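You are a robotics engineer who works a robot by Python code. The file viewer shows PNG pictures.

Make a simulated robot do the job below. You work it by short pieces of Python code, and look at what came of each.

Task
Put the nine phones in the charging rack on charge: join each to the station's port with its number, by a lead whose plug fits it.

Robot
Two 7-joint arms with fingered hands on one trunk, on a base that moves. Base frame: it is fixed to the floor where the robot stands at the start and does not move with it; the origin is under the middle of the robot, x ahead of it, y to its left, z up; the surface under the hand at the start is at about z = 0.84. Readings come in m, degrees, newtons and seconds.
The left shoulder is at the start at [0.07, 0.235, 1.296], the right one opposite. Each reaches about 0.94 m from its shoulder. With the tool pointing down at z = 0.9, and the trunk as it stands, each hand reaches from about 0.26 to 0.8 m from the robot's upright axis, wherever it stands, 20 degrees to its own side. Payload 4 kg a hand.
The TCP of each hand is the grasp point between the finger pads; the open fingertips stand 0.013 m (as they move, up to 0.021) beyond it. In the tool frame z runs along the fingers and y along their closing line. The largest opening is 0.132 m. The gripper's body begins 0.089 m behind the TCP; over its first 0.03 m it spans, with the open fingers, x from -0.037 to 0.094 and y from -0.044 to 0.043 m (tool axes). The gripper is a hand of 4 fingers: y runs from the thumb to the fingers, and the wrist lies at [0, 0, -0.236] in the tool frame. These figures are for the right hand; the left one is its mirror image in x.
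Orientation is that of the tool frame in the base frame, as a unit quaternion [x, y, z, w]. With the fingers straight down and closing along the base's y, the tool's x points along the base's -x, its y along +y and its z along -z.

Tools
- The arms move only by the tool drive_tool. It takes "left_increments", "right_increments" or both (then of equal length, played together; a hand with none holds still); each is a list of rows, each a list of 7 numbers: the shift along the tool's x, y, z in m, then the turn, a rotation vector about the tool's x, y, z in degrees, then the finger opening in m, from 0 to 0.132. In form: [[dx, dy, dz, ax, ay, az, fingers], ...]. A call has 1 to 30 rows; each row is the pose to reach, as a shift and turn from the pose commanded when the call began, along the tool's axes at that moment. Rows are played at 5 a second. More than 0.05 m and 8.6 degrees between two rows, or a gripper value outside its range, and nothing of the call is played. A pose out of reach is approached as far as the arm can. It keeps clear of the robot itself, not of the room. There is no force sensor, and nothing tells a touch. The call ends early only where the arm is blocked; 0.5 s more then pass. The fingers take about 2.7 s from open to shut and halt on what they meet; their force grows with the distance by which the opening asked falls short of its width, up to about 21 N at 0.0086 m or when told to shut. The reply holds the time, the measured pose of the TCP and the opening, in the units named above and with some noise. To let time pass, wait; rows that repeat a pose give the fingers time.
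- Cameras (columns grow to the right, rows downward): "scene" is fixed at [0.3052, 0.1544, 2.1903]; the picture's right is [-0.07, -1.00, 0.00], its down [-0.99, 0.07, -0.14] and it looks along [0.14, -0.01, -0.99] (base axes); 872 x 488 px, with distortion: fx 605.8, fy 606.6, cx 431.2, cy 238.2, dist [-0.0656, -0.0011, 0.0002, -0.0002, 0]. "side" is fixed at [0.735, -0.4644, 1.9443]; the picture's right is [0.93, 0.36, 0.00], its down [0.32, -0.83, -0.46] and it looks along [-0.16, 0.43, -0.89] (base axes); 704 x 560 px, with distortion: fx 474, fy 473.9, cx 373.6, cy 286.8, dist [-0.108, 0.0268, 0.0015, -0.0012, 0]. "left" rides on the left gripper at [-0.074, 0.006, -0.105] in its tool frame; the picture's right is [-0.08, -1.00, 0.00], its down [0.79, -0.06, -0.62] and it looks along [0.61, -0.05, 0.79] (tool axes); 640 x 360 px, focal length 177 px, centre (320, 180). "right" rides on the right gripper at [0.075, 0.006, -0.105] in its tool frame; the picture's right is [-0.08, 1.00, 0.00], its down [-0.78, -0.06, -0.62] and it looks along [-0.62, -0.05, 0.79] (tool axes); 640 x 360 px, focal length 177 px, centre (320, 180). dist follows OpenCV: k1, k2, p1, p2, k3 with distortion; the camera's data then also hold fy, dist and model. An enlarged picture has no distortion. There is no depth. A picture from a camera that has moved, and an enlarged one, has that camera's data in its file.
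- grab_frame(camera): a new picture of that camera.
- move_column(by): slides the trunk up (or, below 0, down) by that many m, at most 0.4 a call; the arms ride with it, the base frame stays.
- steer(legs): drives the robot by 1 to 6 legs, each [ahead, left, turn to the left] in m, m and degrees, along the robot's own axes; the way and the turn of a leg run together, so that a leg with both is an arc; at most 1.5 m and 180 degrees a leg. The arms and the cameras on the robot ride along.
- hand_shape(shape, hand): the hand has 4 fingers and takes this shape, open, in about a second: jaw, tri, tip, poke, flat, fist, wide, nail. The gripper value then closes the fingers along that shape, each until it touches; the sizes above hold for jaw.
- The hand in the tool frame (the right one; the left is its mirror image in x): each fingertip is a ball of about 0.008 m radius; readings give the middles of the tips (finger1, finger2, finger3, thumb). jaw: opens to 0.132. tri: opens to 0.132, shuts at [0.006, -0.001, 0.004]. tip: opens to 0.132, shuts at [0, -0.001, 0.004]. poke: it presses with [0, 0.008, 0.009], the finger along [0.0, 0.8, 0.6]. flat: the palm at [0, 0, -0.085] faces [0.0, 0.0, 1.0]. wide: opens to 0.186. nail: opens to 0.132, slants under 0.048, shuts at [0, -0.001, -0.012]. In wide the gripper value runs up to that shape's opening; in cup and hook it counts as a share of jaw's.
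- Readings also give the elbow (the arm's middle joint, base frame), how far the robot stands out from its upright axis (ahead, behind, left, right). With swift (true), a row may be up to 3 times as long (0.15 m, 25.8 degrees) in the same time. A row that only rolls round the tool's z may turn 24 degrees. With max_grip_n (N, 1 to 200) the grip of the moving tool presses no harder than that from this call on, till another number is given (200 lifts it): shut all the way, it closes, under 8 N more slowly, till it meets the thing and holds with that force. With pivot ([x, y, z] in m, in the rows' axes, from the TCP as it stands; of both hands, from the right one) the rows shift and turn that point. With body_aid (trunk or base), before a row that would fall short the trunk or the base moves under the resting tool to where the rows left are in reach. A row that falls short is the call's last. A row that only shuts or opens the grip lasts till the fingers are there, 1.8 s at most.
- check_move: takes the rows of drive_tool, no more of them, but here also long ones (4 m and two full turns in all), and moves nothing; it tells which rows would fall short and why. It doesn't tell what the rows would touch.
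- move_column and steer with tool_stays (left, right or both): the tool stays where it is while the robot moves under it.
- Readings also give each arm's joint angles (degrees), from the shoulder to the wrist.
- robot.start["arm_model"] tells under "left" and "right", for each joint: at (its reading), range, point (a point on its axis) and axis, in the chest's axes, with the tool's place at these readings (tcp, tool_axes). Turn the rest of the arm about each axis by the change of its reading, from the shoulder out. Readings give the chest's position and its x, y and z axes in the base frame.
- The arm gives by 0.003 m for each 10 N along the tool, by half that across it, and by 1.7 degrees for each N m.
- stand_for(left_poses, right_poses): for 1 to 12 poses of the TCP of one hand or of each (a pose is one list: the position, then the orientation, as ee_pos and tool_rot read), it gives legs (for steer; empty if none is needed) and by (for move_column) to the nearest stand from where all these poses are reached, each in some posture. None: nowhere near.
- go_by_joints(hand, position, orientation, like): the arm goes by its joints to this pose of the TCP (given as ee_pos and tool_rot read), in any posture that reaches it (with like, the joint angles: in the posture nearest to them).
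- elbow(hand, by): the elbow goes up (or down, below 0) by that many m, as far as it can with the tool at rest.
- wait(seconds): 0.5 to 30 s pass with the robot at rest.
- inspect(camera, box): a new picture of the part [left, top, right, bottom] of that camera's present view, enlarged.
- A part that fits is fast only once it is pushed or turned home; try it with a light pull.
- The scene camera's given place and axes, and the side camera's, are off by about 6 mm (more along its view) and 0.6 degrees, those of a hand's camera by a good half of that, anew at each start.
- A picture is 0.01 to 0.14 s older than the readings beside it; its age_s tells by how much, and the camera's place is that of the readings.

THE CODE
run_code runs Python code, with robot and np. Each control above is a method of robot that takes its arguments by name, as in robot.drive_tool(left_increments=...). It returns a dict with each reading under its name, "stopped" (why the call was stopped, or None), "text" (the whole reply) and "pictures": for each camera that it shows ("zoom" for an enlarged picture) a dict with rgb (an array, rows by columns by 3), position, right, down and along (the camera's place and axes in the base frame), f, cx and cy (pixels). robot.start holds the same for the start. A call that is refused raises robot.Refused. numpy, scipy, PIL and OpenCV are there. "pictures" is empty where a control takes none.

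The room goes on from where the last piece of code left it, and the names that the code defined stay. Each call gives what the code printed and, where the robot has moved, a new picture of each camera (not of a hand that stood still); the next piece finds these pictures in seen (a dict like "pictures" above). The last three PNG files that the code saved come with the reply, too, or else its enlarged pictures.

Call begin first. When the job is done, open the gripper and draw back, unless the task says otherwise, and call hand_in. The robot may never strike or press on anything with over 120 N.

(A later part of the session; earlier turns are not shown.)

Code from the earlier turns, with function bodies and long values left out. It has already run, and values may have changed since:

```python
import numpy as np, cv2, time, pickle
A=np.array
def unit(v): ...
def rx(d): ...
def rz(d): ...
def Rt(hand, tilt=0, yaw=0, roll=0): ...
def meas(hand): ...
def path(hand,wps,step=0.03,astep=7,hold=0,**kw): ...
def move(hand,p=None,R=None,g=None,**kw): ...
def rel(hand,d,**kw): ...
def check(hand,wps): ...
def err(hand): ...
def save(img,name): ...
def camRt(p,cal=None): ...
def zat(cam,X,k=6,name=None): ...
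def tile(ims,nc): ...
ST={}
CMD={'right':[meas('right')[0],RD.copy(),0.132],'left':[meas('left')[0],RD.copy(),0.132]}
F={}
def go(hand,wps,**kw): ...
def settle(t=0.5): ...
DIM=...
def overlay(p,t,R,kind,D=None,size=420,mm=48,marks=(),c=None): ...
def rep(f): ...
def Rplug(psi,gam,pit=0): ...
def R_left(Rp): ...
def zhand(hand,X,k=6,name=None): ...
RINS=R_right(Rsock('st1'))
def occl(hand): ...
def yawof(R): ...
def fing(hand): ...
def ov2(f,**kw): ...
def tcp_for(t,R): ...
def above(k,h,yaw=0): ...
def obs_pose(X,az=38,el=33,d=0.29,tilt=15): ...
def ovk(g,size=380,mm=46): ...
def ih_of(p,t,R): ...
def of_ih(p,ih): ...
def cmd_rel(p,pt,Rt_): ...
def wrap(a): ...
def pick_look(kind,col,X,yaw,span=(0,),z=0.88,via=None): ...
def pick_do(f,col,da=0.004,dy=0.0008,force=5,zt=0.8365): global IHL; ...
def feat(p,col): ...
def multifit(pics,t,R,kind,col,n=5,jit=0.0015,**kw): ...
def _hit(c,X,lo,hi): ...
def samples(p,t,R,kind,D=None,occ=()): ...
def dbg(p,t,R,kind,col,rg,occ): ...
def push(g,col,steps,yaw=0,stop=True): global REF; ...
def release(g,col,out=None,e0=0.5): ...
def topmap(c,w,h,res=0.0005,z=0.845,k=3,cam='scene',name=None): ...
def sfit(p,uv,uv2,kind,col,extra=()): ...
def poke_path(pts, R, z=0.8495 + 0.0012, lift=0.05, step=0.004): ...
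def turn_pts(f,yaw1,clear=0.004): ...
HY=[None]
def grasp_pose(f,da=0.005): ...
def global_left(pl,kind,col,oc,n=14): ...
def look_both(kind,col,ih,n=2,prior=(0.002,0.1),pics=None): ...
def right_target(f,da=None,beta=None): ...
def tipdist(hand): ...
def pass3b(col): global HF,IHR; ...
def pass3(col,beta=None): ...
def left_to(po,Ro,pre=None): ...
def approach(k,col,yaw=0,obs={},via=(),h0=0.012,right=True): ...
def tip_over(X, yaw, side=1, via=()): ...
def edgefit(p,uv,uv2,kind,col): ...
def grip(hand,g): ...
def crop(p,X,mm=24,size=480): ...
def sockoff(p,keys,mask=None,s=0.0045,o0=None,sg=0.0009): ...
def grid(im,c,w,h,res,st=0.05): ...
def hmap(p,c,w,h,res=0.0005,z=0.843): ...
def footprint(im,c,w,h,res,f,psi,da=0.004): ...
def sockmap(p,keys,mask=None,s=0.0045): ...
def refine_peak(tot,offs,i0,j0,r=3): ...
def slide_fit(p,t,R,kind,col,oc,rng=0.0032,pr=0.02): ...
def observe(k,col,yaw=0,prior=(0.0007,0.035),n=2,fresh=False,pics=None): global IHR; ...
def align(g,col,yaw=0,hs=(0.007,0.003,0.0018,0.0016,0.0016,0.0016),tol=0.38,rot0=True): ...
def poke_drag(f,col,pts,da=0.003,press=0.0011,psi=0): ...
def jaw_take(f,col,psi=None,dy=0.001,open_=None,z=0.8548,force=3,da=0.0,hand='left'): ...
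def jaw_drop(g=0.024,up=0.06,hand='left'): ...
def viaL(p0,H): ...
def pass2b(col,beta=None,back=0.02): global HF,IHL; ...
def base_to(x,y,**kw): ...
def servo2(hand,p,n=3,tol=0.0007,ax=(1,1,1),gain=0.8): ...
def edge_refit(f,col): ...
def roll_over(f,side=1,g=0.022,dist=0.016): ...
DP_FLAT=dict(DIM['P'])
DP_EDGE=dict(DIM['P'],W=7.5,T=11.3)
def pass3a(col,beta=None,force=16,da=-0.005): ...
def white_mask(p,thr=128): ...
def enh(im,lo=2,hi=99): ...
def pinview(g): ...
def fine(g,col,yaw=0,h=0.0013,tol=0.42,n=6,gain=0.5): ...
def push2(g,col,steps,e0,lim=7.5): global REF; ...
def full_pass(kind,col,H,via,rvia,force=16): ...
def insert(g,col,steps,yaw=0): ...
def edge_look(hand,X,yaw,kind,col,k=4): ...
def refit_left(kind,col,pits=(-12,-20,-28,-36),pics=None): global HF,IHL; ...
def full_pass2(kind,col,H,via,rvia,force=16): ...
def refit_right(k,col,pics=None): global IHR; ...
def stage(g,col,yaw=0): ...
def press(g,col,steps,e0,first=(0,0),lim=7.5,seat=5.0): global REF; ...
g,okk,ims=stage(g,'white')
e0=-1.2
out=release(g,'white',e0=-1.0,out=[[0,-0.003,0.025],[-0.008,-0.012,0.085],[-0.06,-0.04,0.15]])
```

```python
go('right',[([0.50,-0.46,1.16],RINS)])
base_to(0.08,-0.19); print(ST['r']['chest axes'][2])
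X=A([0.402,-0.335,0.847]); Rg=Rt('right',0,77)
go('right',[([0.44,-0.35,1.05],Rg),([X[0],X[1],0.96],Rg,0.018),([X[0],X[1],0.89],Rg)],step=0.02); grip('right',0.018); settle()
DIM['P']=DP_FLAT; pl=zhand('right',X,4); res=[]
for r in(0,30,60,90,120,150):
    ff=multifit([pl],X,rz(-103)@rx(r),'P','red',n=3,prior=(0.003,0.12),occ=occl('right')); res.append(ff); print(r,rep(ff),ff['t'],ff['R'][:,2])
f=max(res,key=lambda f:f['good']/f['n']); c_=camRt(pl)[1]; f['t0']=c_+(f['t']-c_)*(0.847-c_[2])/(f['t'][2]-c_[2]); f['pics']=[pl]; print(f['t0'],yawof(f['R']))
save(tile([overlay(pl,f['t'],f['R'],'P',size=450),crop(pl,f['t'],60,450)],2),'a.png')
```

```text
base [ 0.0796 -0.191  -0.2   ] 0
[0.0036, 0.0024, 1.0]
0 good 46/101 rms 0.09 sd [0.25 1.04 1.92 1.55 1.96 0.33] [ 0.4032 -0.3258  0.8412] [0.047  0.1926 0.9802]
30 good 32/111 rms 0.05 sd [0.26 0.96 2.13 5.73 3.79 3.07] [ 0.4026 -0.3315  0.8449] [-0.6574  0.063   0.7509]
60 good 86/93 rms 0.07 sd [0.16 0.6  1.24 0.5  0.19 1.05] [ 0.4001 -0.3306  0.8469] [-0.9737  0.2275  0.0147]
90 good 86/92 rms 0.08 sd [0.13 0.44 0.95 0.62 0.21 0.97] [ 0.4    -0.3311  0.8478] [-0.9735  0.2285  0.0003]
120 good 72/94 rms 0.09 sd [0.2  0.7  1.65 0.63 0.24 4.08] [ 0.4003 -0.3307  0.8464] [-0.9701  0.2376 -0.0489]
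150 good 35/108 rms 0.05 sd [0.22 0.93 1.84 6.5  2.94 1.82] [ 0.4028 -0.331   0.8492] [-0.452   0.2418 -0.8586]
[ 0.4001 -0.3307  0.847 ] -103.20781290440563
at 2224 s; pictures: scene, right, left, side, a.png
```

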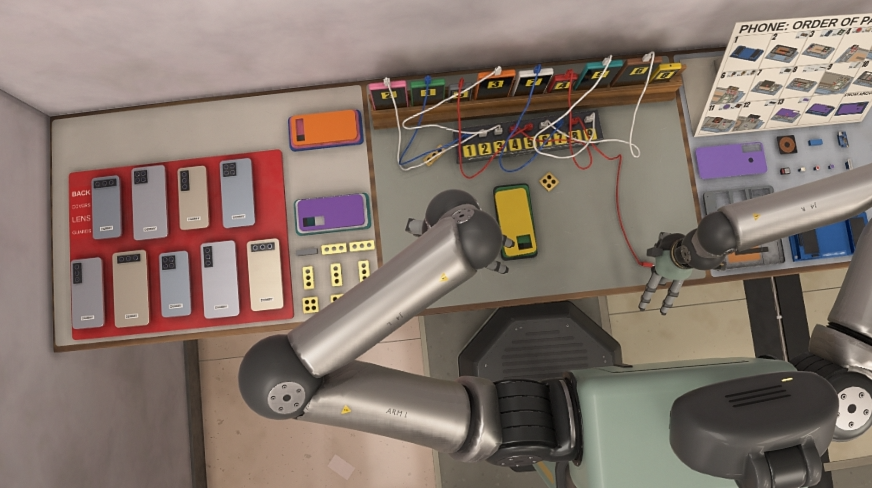

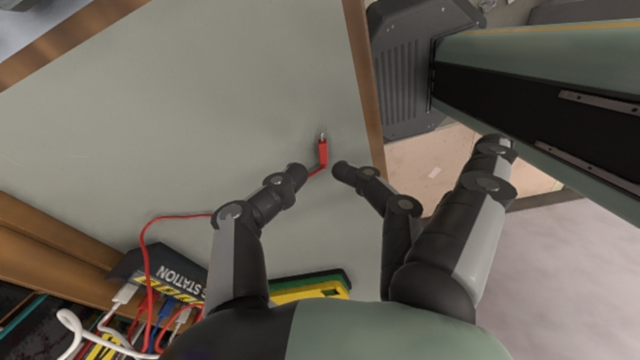

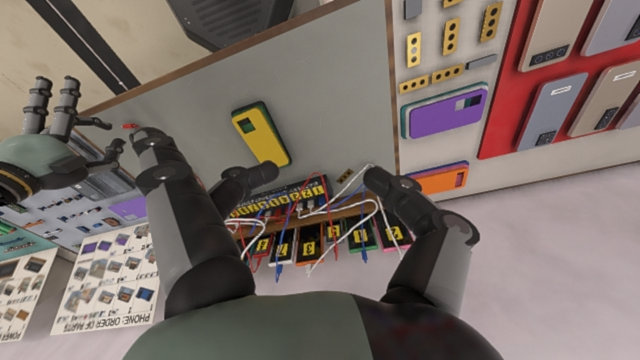

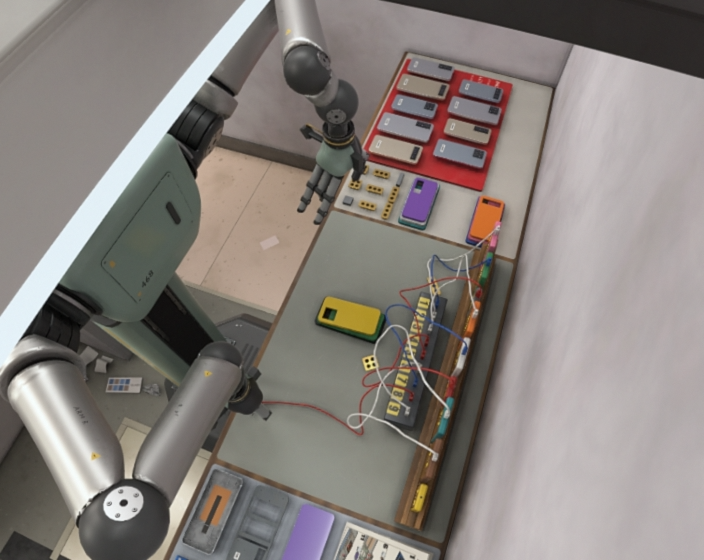

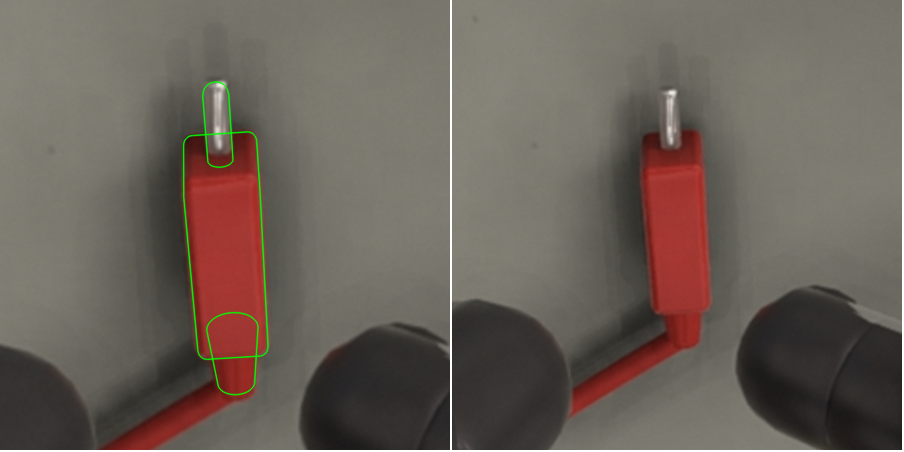

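```python
Rg=Rt('right',0,wrap(yawof(f['R'])-180)); tgt=f['t0']+Rg[:,1]*0.0008; pc,_=cmd_rel(pl,tgt,Rg)
path('right',[([pc[0],pc[1],0.868],Rg)],step=0.008); print(servo2('right',[tgt[0],tgt[1],0.866],ax=(1,1,0)))
path('right',[(np.r_[CMD['right'][0][:2],0.8545],Rg)],step=0.005); print(fing('right'))
move('right',g=0.0,hold=3,max_grip_n=4); print(ST['r']['right_fingertips'])
ims=[crop(zhand('right',f['t0'],5),f['t0'],60,400)]
d=tipdist('right'); print(d)
if 0.018<d<0.027:
    P=CMD['right'][0].copy()
    go('right',[(P+[0,0,0.008],Rg),([0.394,-0.305,0.863],Rt('right',0,40)),([0.393,-0.275,0.861],Rt('right',0,-6)),([0.393,-0.275,0.8547],None)],step=0.006,astep=5); print(fing('right'))
    X=meas('right')[0].copy(); X[2]=0.847; ims.append(crop(zhand('right',X,5),X,60,400))
    jaw_drop(0.019,0.03,hand='right'); ims.append(crop(zhand('right',X,3),X,100,400))
save(tile(ims,3),'a.png')
```

```text
[ 0.4659  0.2133 -1.5   ]
pos [0.398, -0.3317, 0.8543] f2 [0.0005, 0.0161, 0.0051] th [-0.0009, -0.0191, 0.0042] gap 0.0187
[[0.0231, 0.0923, -0.0038], [0.0003, 0.0099, 0.0058], [-0.023, 0.0924, -0.0045], [0.0, -0.0116, 0.0038]]
0.0215
pos [0.3916, -0.2759, 0.8565] f2 [0.0003, 0.0099, 0.0058] th [0.0, -0.0116, 0.0038] gap 0.0017
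at 2236 s; pictures: scene, right, side, a.png
```

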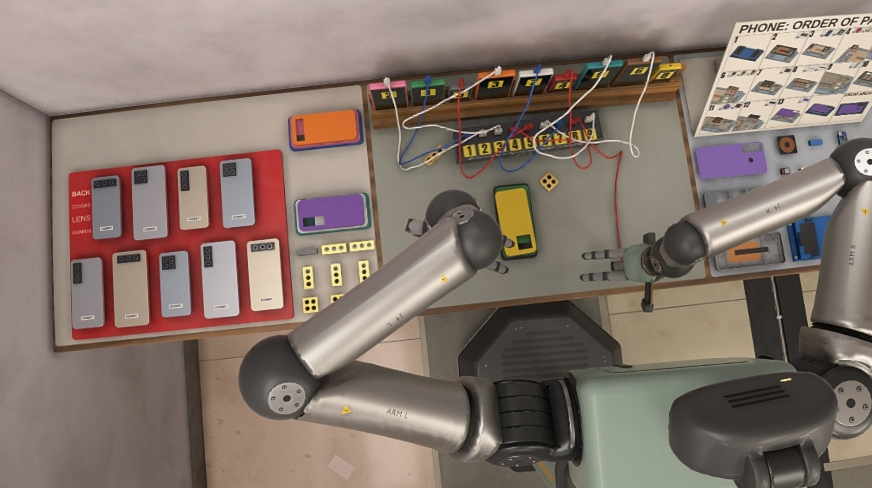

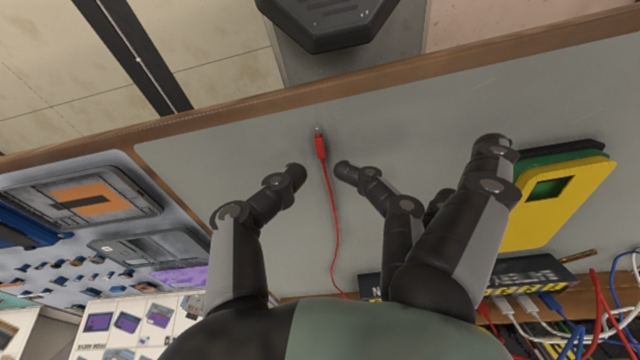

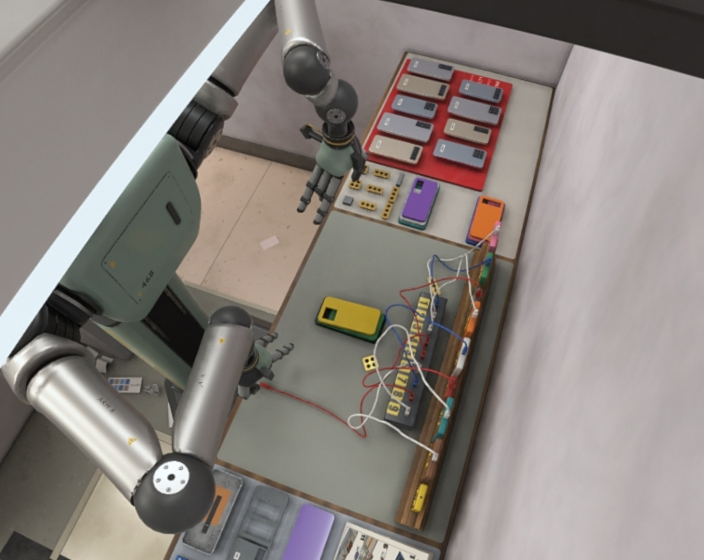

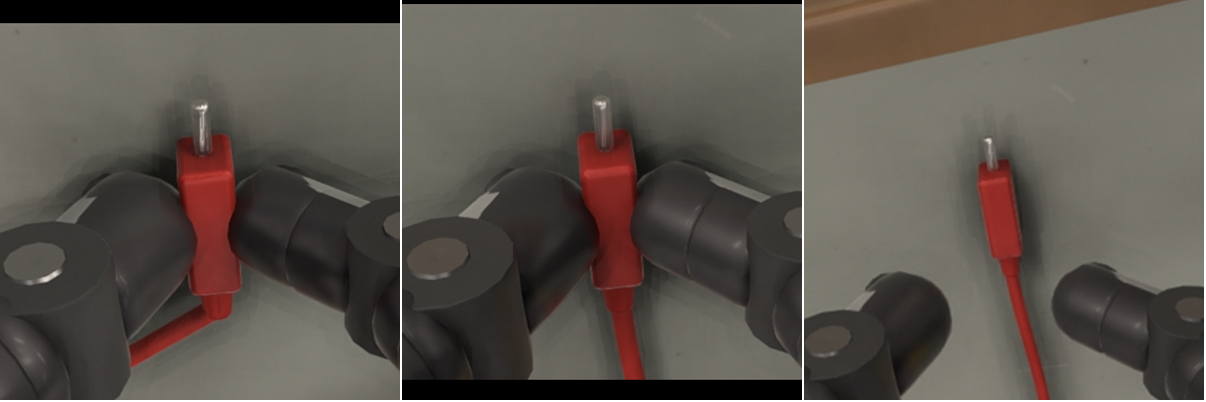

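```python
go('right',[([0.42,-0.31,1.0],Rt('right',0,15)),([0.50,-0.42,1.17],RINS,0.024)])
base_to(0.075,-0.262); print(ST['r']['chest axes'][2])
DIM['P']=DP_EDGE; grip('left',0.019); HY[0]=None
f=pick_look('P','red',[0.391,-0.276,0.847],181,span=(-6,0,6),via=[([0.44,-0.18,1.06],Rt('left',0,0))])
ims=[overlay(f['pics'][0],f['t'],f['R'],'P',size=318)]
if f['good']>0.75*f['n']: ims+=pick_do(f,'red',zt=0.836)
save(tile(ims,3),'a.png')
```

```text
base [ 0.0794 -0.259  -0.3   ] 3
[0.0141, 0.01, 0.9999]
plug [ 0.3938 -0.2764  0.847 ] 178.9 good 73/94 rms 0.11 sd [0.17 0.04 0.29 0.16 0.17 0.16]
fine [-0.2456 -0.7405] good 85/91 rms 0.05 sd [0.17 0.03 0.28 0.16 0.17 0.15] zerr 0.7
pos [0.3896, -0.2771, 0.8378] f2 [0.0009, 0.0167, -0.0112] th [0.0002, -0.0177, -0.0126] gap 0.0178
pos [0.3882, -0.2776, 0.8528] f2 [0.0001, 0.0087, -0.0107] th [-0.0001, -0.0125, -0.0136] gap 0.0047
in hand [ 4.1908 -1.6564 -9.8559] [-2.8 -1.9 -0.1] good 60/64 rms 0.05 sd [0.57 0.05 0.79 0.7  0.89 0.18]
at 2256 s; pictures: scene, right, left, side, a.png
```

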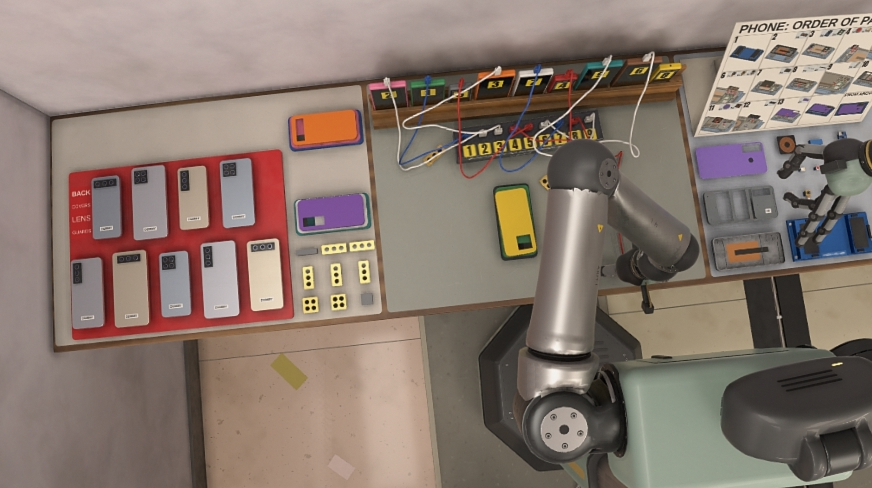

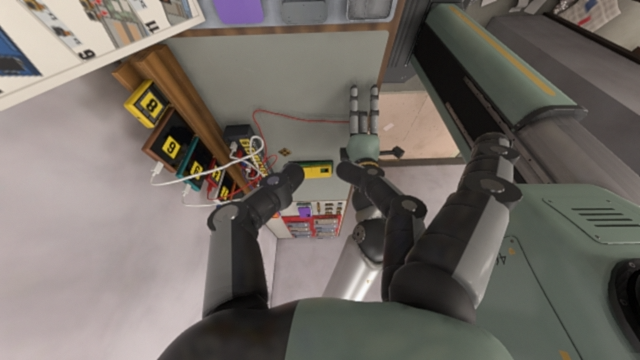

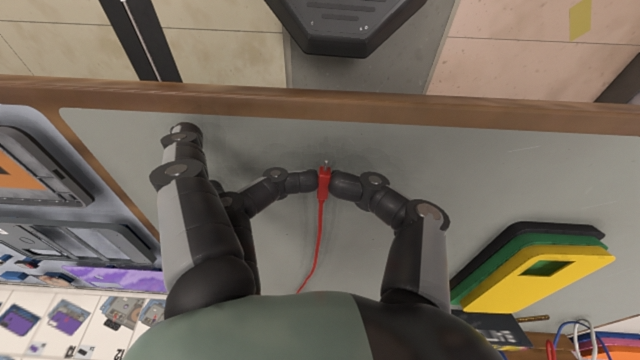

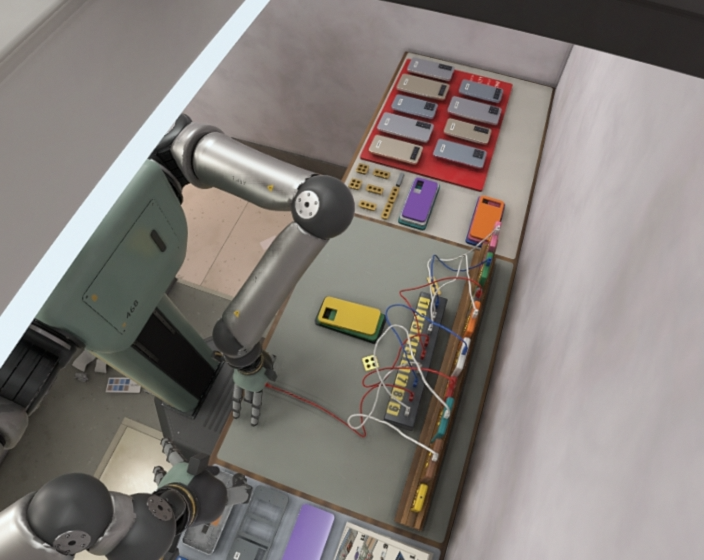

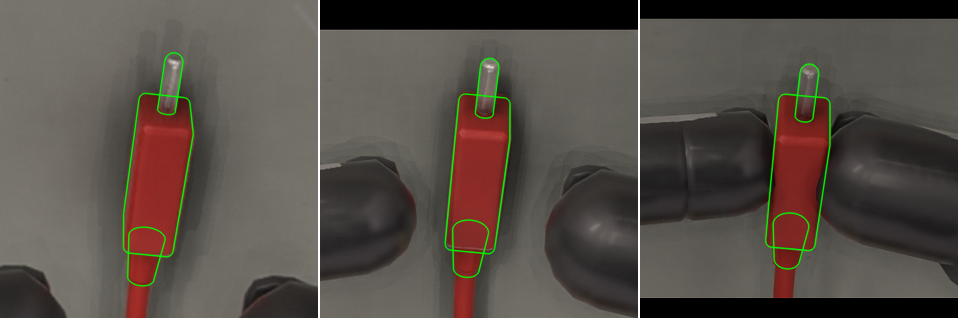

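```python
go('left',[([0.41,-0.275,0.97],Rt('left',0,-15))],step=0.014)
base_to(0.103,-0.275); print(ST['r']['chest axes'][2],fing('left'))
H=A([0.605,-0.22,1.19])
via=[([0.51,-0.26,1.09],Rt('left',0,-70)),(H+[-0.02,0.0,-0.02],R_left(Rplug(70,30,15)))]
ims,okp=full_pass2('P','red',H,via,[(H+[-0.04,-0.23,0.05],RINS)],force=14); print(okp); save(tile(ims,2),'a.png')
```

```text
base [ 0.1072 -0.2733 -0.    ] 0
[0.0014, 0.0004, 1.0] pos [0.4395, -0.2945, 0.9698] f2 [0.0001, 0.0087, -0.0107] th [-0.0001, -0.0125, -0.0136] gap 0.0047
pos [0.605, -0.2155, 1.1929] f2 [0.0001, 0.0087, -0.0107] th [-0.0001, -0.0125, -0.0136] gap 0.0047
good 96/119 rms 0.07 sd [0.57 0.68 0.67 0.55 0.39 0.16] [ 4.4204 -1.6969 -9.1857] [-3.1 -6.  -0.5] [0.5816 0.0689 0.2355]
good 104/119 rms 0.10 sd [0.58 0.66 0.64 0.58 0.41 0.17] [ 4.56   -1.7264 -9.2462] [-3.1 -5.8 -0.5] [ 0.6526 -0.4421  0.1972]
to go [ 0.6594 -0.0356 21.4364] [ 0.0632 -0.1061  0.2014]
left over [ 0.3389 -0.6151  0.4638]
pos [0.5991, -0.2224, 1.2064] f2 [-0.0001, 0.0102, 0.0048] th [-0.0004, -0.0125, 0.003] gap 0.0075
pos [0.5991, -0.2227, 1.2064] f2 [-0.0002, 0.0109, 0.0049] th [-0.0004, -0.0125, 0.003] gap 0.0074
right holds good 130/145 rms 0.09 sd [0.72 0.93 0.76 0.64 0.17 0.21] [-0.5296 -0.9276 10.8799] [ 3.  -3.9 -2.3]
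True
at 2280 s; pictures: scene, right, left, side, a.png
```

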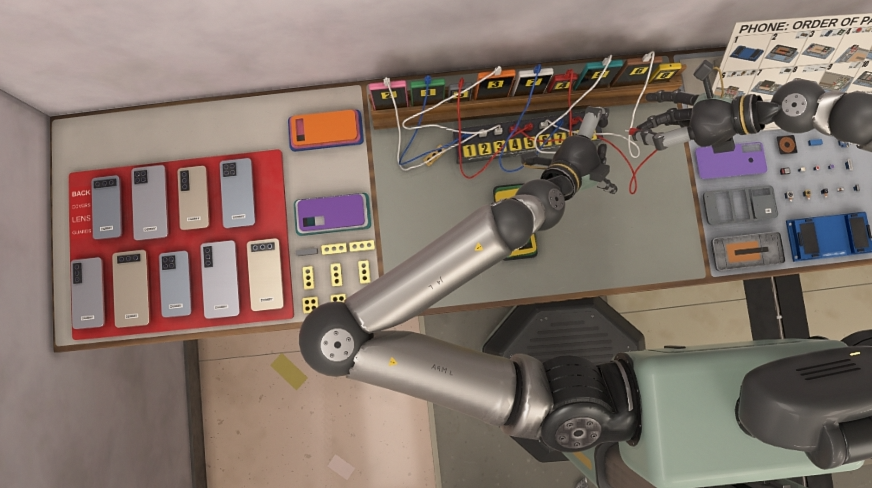

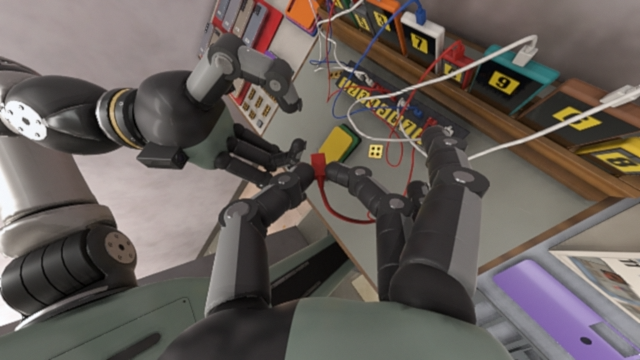

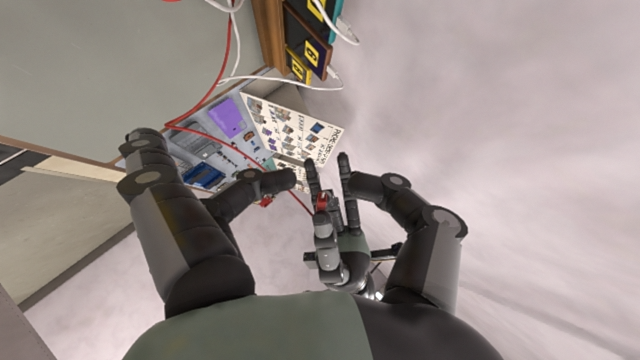

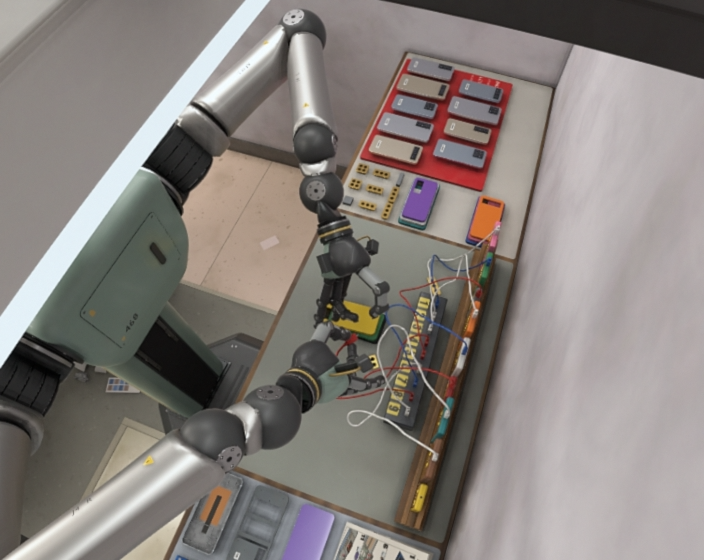

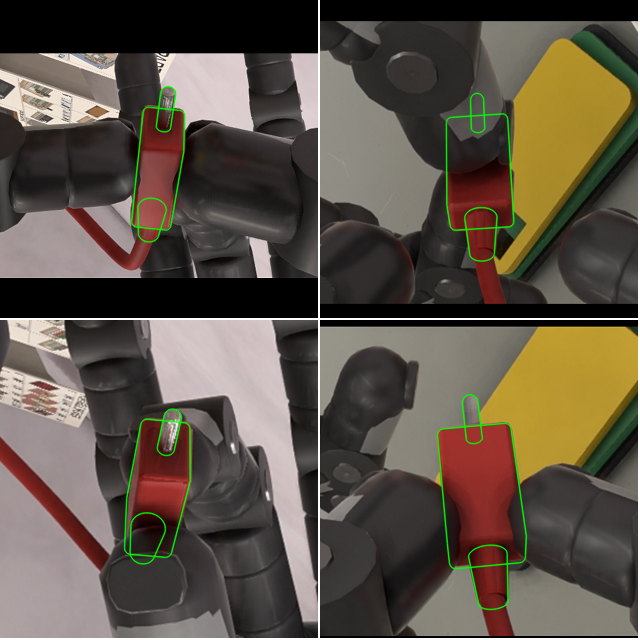

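```python
k='ph8'
box=A([[x,y,z] for x in(0.04,0.07,0.10) for y in(-0.02,0.03) for z in(-0.16,-0.12,-0.085)]+[[x,y,z] for x in(-0.04,0.04) for y in(-0.055,0.045) for z in(-0.14,-0.09,-0.05)]+[[0.045*np.cos(a),0.045*np.sin(a),z] for a in np.arange(0,6.28,0.5) for z in(-0.18,-0.236)])
PP=A([[0.69+0.575*(z-0.845),y,z] for z in np.linspace(0.845,1.104,60) for y in np.linspace(-0.476,-0.7,50)])
for yw in(0,-20,-30,-40):
    p_,R_c=tcp_for(*above(k,-0.009,yw)); W_=p_+box@R_c.T
    d=np.linalg.norm(W_[:,None]-PP[None],axis=2).min(1); print(yw,round(d.min()*1000),box[d.argmin()],W_[d.argmin()].round(3),'max x',W_[:,0].max().round(3))
YW=-32; pt,Rtg=tcp_for(*above(k,0.03,YW)); print(pt)
wr=[([0.66,-0.33,1.19],Rtg),([pt[0]-0.03,pt[1],1.15],Rtg),([pt[0],pt[1],1.11],Rtg),(pt+[0,0,0.03],Rtg)]
print(check('right',wr+[(pt-[0,0,0.05],Rtg)]))
```

```text
0 7 [ 0.04 -0.02 -0.12] [ 0.841 -0.472  1.096] max x 0.878
-20 6 [ 0.07  -0.02  -0.085] [ 0.804 -0.492  1.053] max x 0.868
-30 10 [ 0.04  -0.055 -0.09 ] [ 0.829 -0.481  1.066] max x 0.867
-40 4 [ 0.04  -0.055 -0.09 ] [ 0.813 -0.484  1.066] max x 0.864
[ 0.8055 -0.3915  1.0412]
every row is in reach
right fingertips at the last pose, as now bent (base frame): [[0.726, -0.373, 0.986], [0.796, -0.384, 0.988], [0.746, -0.335, 1.003], [0.817, -0.395, 0.989]]
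at 2280 s; pictures: scene, side
```

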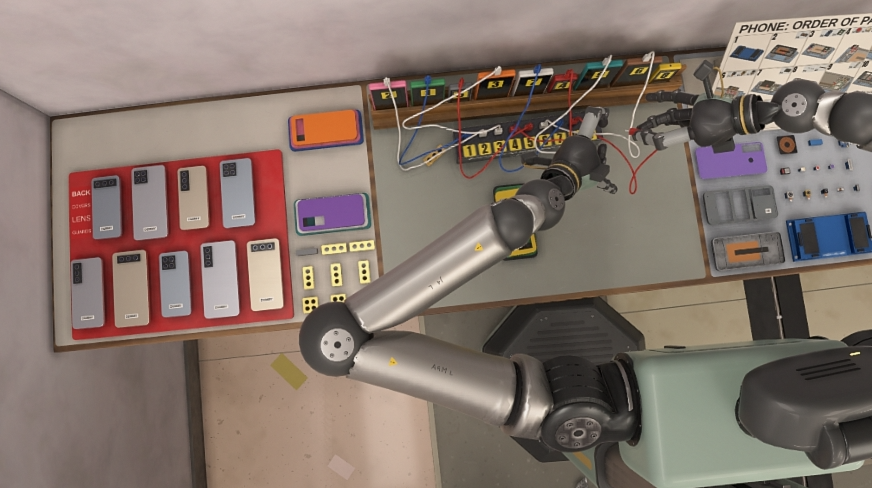

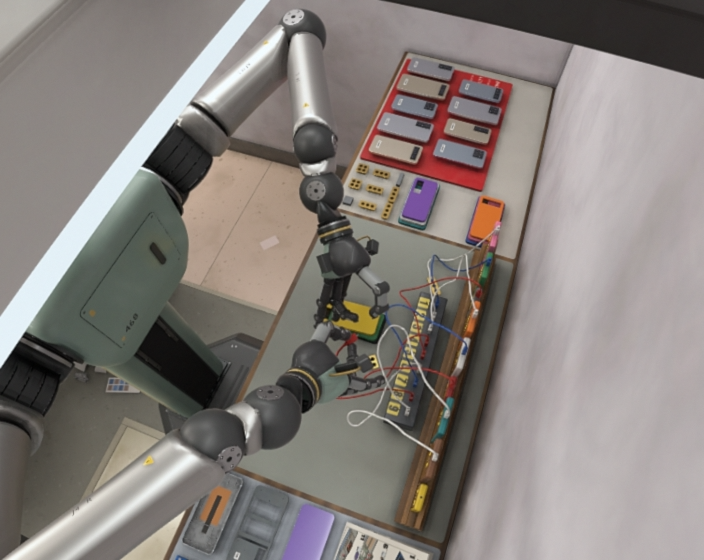

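```python
def seg(a,b,r,n=6): return [np.r_[A(a)+(A(b)-A(a))*s,r] for s in np.linspace(0,1,n)]
S_=[]
# palm as rounded box
for x in(-0.022,0.025):
    for y in(-0.029,0.028): S_+=seg([x,y,-0.123],[x,y,-0.088],0.015,4)
S_+=seg([0,-0.035,-0.095],[0,-0.05,-0.04],0.015)+seg([0,-0.05,-0.04],[0,-0.0125,0.003],0.012)
S_+=seg([0,0.035,-0.08],[0,0.047,-0.02],0.012)+seg([0,0.047,-0.02],[0,0.011,0.005],0.010)
for x in(-0.023,0.023): S_+=seg([x,0.035,-0.08],[x,0.075,-0.03],0.012)+seg([x,0.075,-0.03],[x,0.09,0.0],0.010)
for y in(-0.002,0.014): S_+=seg([0.082,y,-0.118],[0.082,y,-0.103],0.014,2)
S_+=seg([0.04,0.006,-0.115],[0.075,0.006,-0.115],0.01)+seg([0.085,0.006,-0.12],[0.075,0.006,-0.15],0.005)
S_+=seg([0,0,-0.15],[0,0,-0.19],0.036)+[np.r_[0,0,-0.236,0.047]]
S_=A(S_)
nrm=unit(A([-1,0,0.575]))
def clr(yw,h=-0.009):
    p_,R_c=tcp_for(*above(k,h,yw)); W_=p_+S_[:,:3]@R_c.T
    d=np.linalg.norm(W_[:,None]-PP[None],axis=2).min(1)-S_[:,3]
    lo=A([0.8005,-0.357,0.87]); hi=A([0.8105,-0.277,1.0256]); d6=np.linalg.norm(np.maximum(0,np.maximum(lo-W_,W_-hi)),axis=1)-S_[:,3]
    return round(d.min()*1000),S_[d.argmin(),:3].round(3).tolist(),round(d6.min()*1000),S_[d6.argmin(),:3].round(3).tolist()
for yw in(-15,-20,-25,-30,-35,-40,-45,-50): print(yw,clr(yw))
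```

```text
-15 (-3, [0.025, -0.029, -0.123], 22, [0.0, 0.011, 0.005])
-20 (-1, [0.025, -0.029, -0.111], 21, [0.0, 0.011, 0.005])
-25 (2, [0.025, -0.029, -0.1], 19, [0.0, 0.011, 0.005])
-30 (5, [0.025, -0.029, -0.1], 18, [0.0, 0.011, 0.005])
-35 (8, [0.025, -0.029, -0.088], 17, [0.0, 0.011, 0.005])
-40 (11, [0.025, -0.029, -0.088], 16, [0.0, 0.018, 0.0])
-45 (16, [0.025, -0.029, -0.088], 14, [0.0, 0.018, 0.0])
-50 (19, [0.0, -0.041, -0.073], 13, [0.0, 0.018, 0.0])
at 2280 s; pictures: none, as the robot has not moved
```

```python
YW=-48
for h in(0.12,0.09,0.06,0.03,0.01,-0.009): print(h,clr(YW,h))
pt,Rtg=tcp_for(*above(k,0.03,YW)); print(pt)
go('left',[(CMD['left'][0]+[-0.01,0.03,0],None,0.06)])
wr=[([0.64,-0.33,1.19],Rtg),([pt[0]-0.08,pt[1],1.15],Rtg),([pt[0]-0.01,pt[1],1.12],Rtg),(pt+[0,0,0.05],Rtg),(pt+[0,0,0.03],Rtg)]
print(check('right',wr+[(pt-[0,0,0.05],Rtg)]))
go('right',wr,step=0.013,astep=5); print(fing('right'),err('right'))
po,Ro=obs_pose(F[k]+[0,0,0.015],az=70,el=33,d=0.37,tilt=20); print(po)
```

```text
0.12 (57, [0.0, -0.05, -0.04], 95, [0.0, 0.011, 0.005])
0.09 (35, [0.0, -0.05, -0.04], 66, [0.0, 0.011, 0.005])
0.06 (24, [0.0, -0.05, -0.04], 39, [0.0, 0.011, 0.005])
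0.03 (22, [0.0, -0.044, -0.062], 17, [0.0, 0.011, 0.005])
0.01 (20, [0.0, -0.041, -0.073], 13, [0.0, 0.018, 0.0])
-0.009 (18, [0.025, -0.029, -0.088], 13, [0.0, 0.018, 0.0])
[ 0.8044 -0.3907  1.0412]
every row is in reach
right fingertips at the last pose, as now bent (base frame): [[0.733, -0.351, 0.986], [0.797, -0.381, 0.988], [0.763, -0.32, 1.003], [0.814, -0.398, 0.989]]
pos [0.8056, -0.3903, 1.0724] f2 [-0.0002, 0.0109, 0.0049] th [-0.0004, -0.0125, 0.003] gap 0.0075 (array([1.2, 0.4, 1.2]), array([-0.04,  0.01,  0.03]))
[ 0.7434 -0.193   1.1247]
at 2293 s; pictures: scene, right, left, side
```

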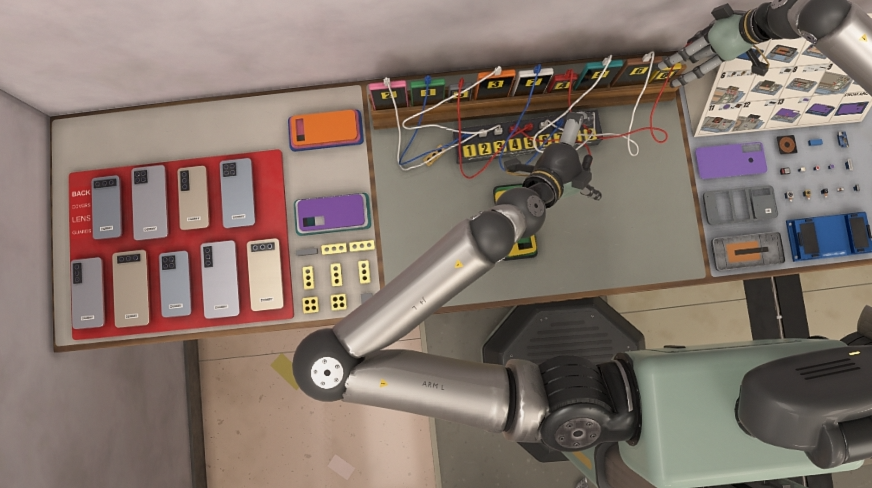

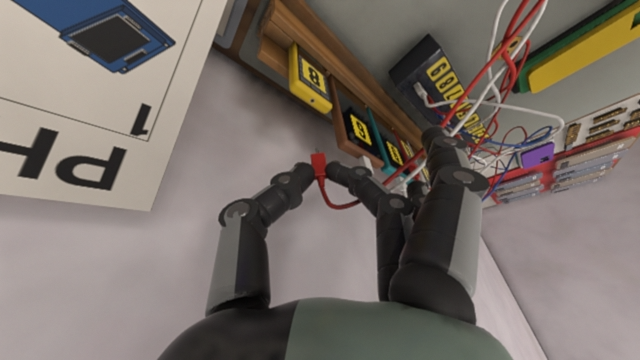

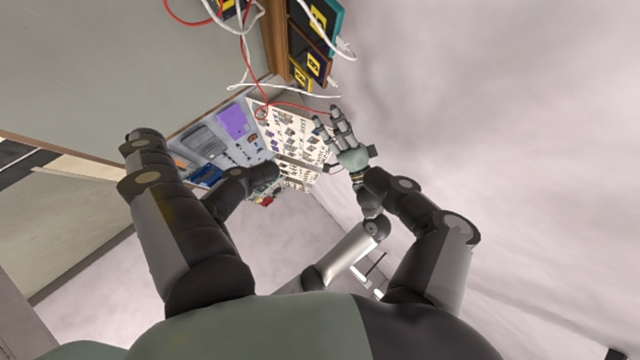

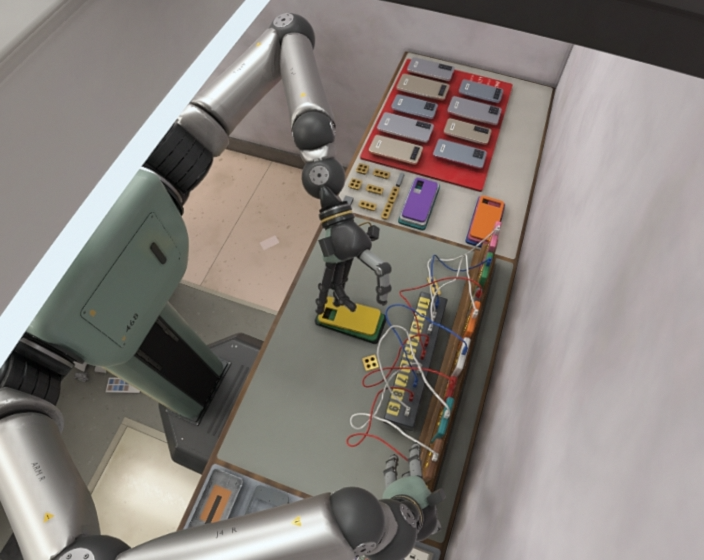

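```python
left_to(po,Ro); 
go('right',[(pt,Rtg)],step=0.006); settle(); print(fing('right'),err('right'))
a=zhand('left',F[k]+[0,0,0.04],2.5)['rgb']; b=zhand('right',F[k]+[0,0,0.03],2)['rgb']
save(tile([a,b],2),'a.png')
```

```text
pos [0.8032, -0.3904, 1.0423] f2 [-0.0002, 0.0109, 0.0049] th [-0.0004, -0.0125, 0.003] gap 0.0075 (array([-1.2,  0.3,  1.1]), array([-0.02, -0.1 ,  0.12]))
at 2298 s; pictures: scene, right, left, side, a.png
```

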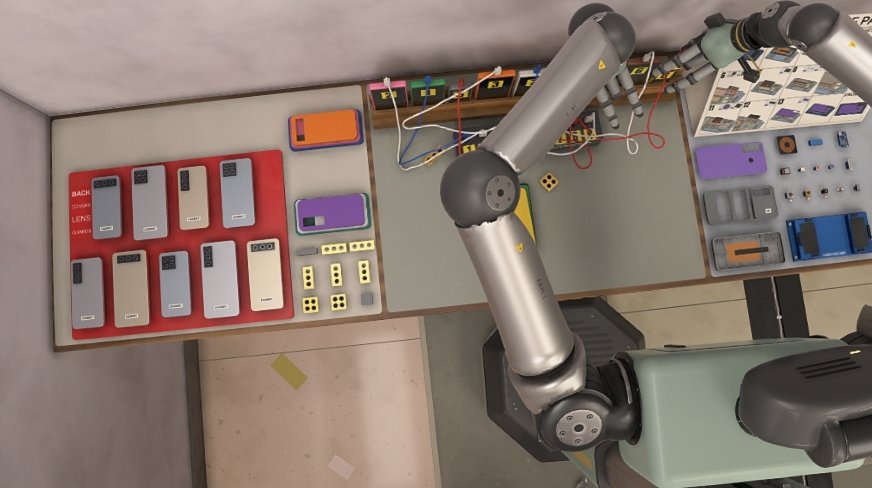

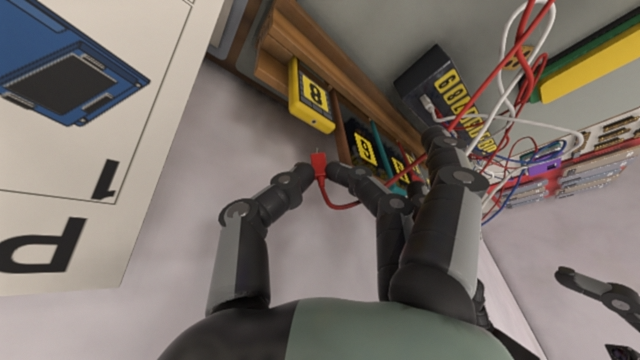

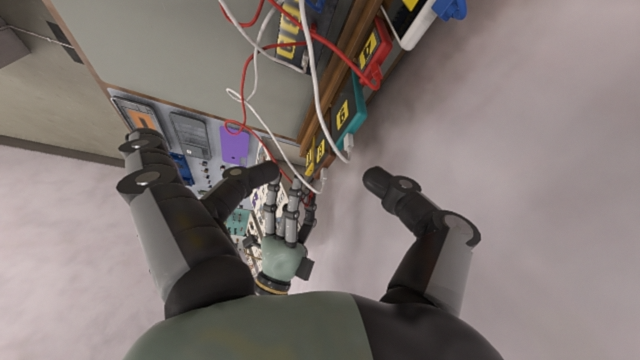

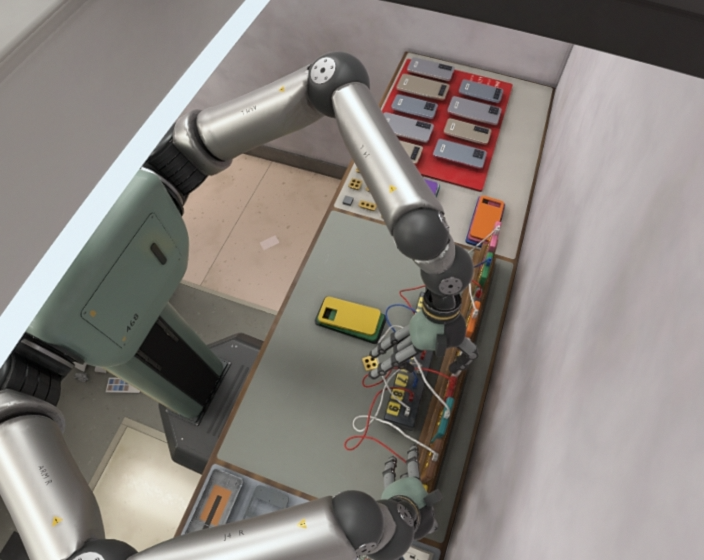

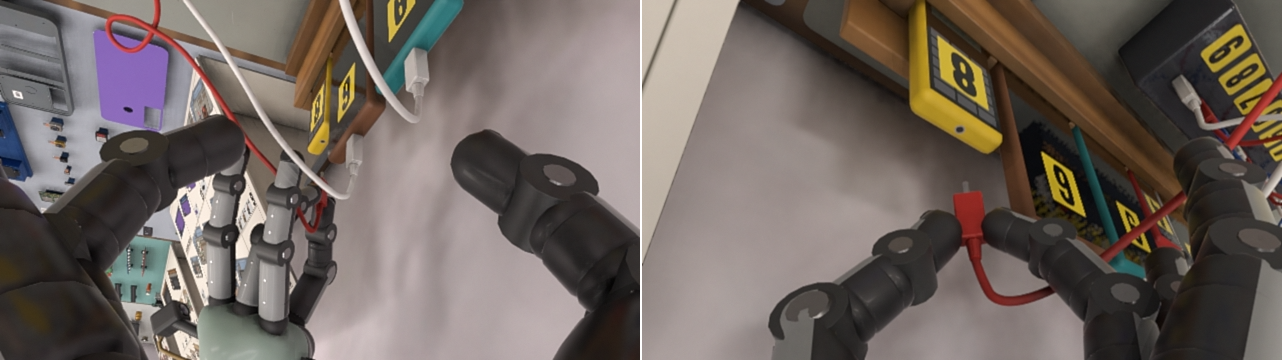

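```python
rel('right',[0,0,-0.018],step=0.005); settle(); print(fing('right'),err('right'))
g=observe(k,'red',YW,prior=(0.002,0.12),n=5); save(tile(ovk(g,size=400,mm=56),2),'a.png')
```

```text
pos [0.8033, -0.3911, 1.0232] f2 [-0.0002, 0.0109, 0.0049] th [-0.0004, -0.0125, 0.003] gap 0.0075 (array([-1.1, -0.4, -0. ]), array([-0.02, -0.1 ,  0.12]))
ph8 h 12.38 w -0.17 n 1.40 | ang [-1.9 -0.8  1.8] | 122/160 ray 0.12 sock [0.5  0.78] off [-1.2 -1.3] [-1.  -0.8] | ih [ 0.2 -0.7  9.7] [ 1.3 -4.7 -0.6] | err [-1.1 -0.4 -0. ]
at 2299 s; pictures: scene, right, side, a.png
```

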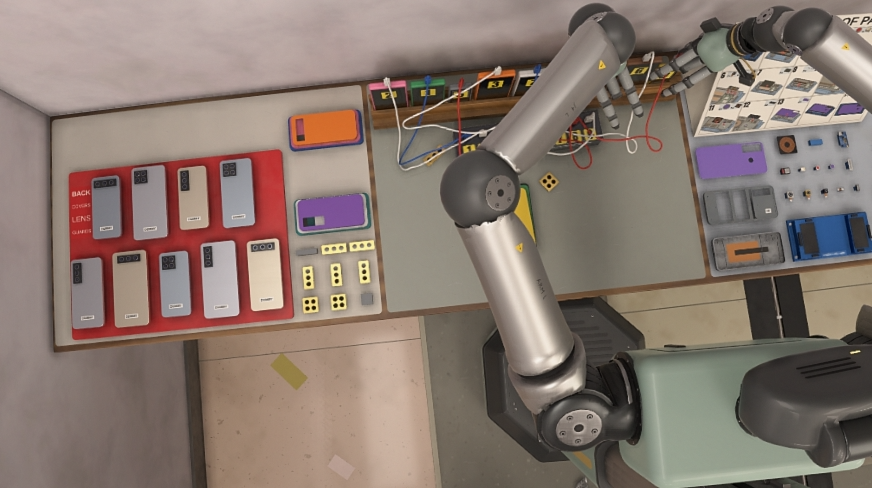

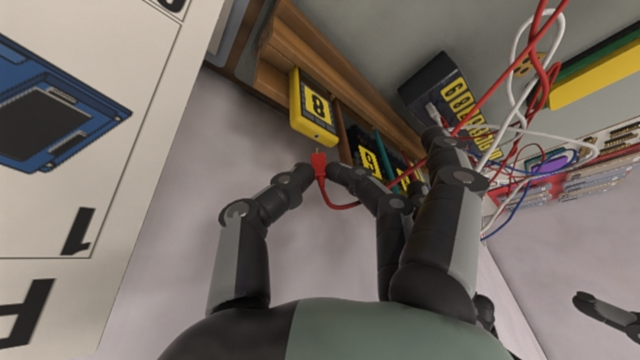

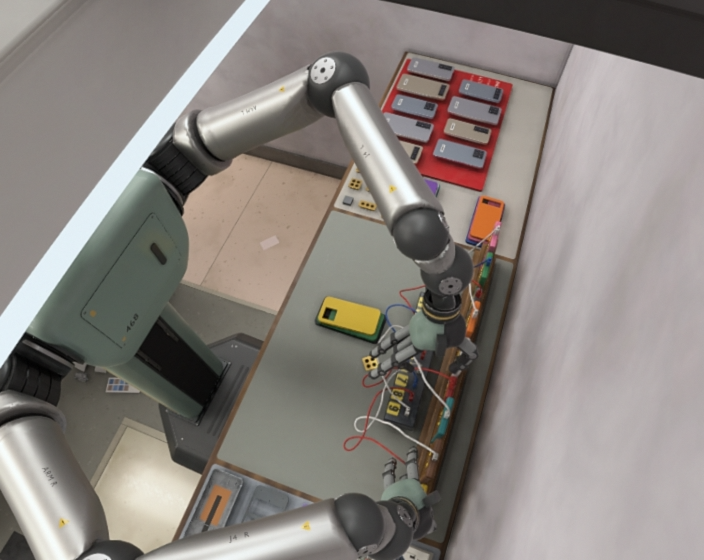

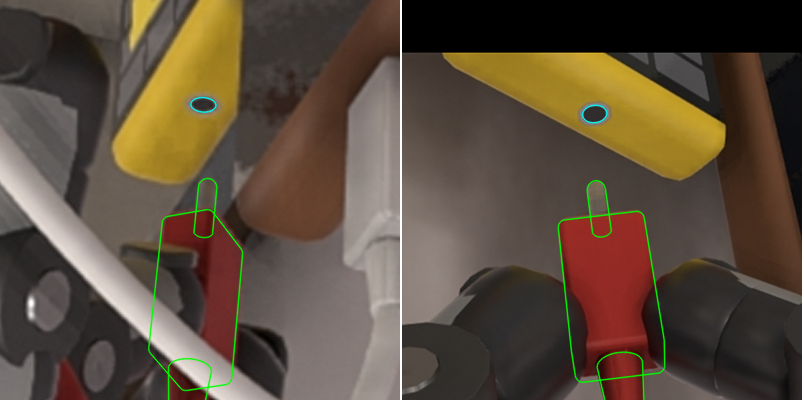

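```python
g,okk,ims=stage(g,'red',YW)
```

```text
ph8 h 8.52 w 1.04 n -0.03 | ang [-0.2  0.1  0.2] | 117/157 ray 0.01 sock [0.52 0.79] off [-1.1 -1.1] [-0.5  1.4] | ih [ 0.2 -0.7  9.7] [ 1.3 -4.7 -0.4] | err [-0.4  1.   1.5]
ph8 h 4.57 w 0.14 n -0.09 | ang [-0.3  0.2 -1.8] | 115/160 ray 0.17 sock [0.49 0.78] off [-1.3 -1.2] [-1.8  0.3] | ih [ 0.2 -0.7  9.8] [ 1.2 -4.7 -0.7] | err [-0.6  1.6  1.5]
ph8 h 1.52 w -0.12 n -0.90 | ang [-0.9  0.3 -1.9] | 120/154 ray 0.09 sock [0.35 0.44] off [-1.3 -1.2] [-0.7  1. ] | ih [ 0.1 -0.7  9.9] [ 1.  -4.7 -1.4] | err [-0.9  1.2  1.9]
ph8 h 1.24 w 0.19 n 0.57 | ang [-0.7  0.3 -0.7] | 116/155 ray 0.17 sock [0.36 0.54] off [-1.3 -1.2] [-0.4  0.8] | ih [ 0.1 -0.7  9.9] [ 0.9 -4.7 -1.4] | err [-0.3 -0.6  1.3]
ph8 h 1.82 w 0.12 n -0.56 | ang [-1.5  0.3 -1.7] | 121/163 ray 0.02 sock [0.34 0.48] off [-1.2 -1.2] [0.  2.1] | ih [-0.  -0.7 10. ] [ 0.8 -4.6 -1.9] | err [-1.2  1.1  0.6]
ph8 h 0.93 w 0.34 n 0.88 | ang [-0.5  0.2 -0.7] | 115/157 ray 0.13 sock [0.35 0.53] off [-1.1 -1.4] [-1.5 -0.7] | ih [-0.  -0.7 10. ] [ 0.8 -4.6 -1.7] | err [-0.2  1.6  1. ]
ph8 h 1.73 w -0.78 n -0.20 | ang [-0.5  0.1 -2. ] | 113/164 ray 0.20 sock [0.46 0.47] off [-1.3 -1.2] [-0.2 -0.8] | ih [-0.1 -0.7 10.1] [ 0.7 -4.6 -1.7] | err [-0.5  1.7  0.4]
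ph8 h 2.13 w -0.66 n -0.03 | ang [-0.4  0.1 -2.1] | 127/158 ray 0.17 sock [0.47 0.58] off [-1.3 -1.1] [-0.3 -0.9] | ih [-0.1 -0.7 10.1] [ 0.8 -4.6 -1.9] | err [0.1 0.2 1.8]
ph8 h 1.43 w 0.56 n 0.20 | ang [-0.5  0.2 -2.1] | 110/159 ray 0.07 sock [0.31 0.57] off [-1.1 -1.5] [-0.4 -1.1] | ih [-0.1 -0.7 10.1] [ 0.8 -4.7 -2.1] | err [-0.9  1.1  1.6]
False
at 2310 s; pictures: scene, right, side, a.png, b.png
```

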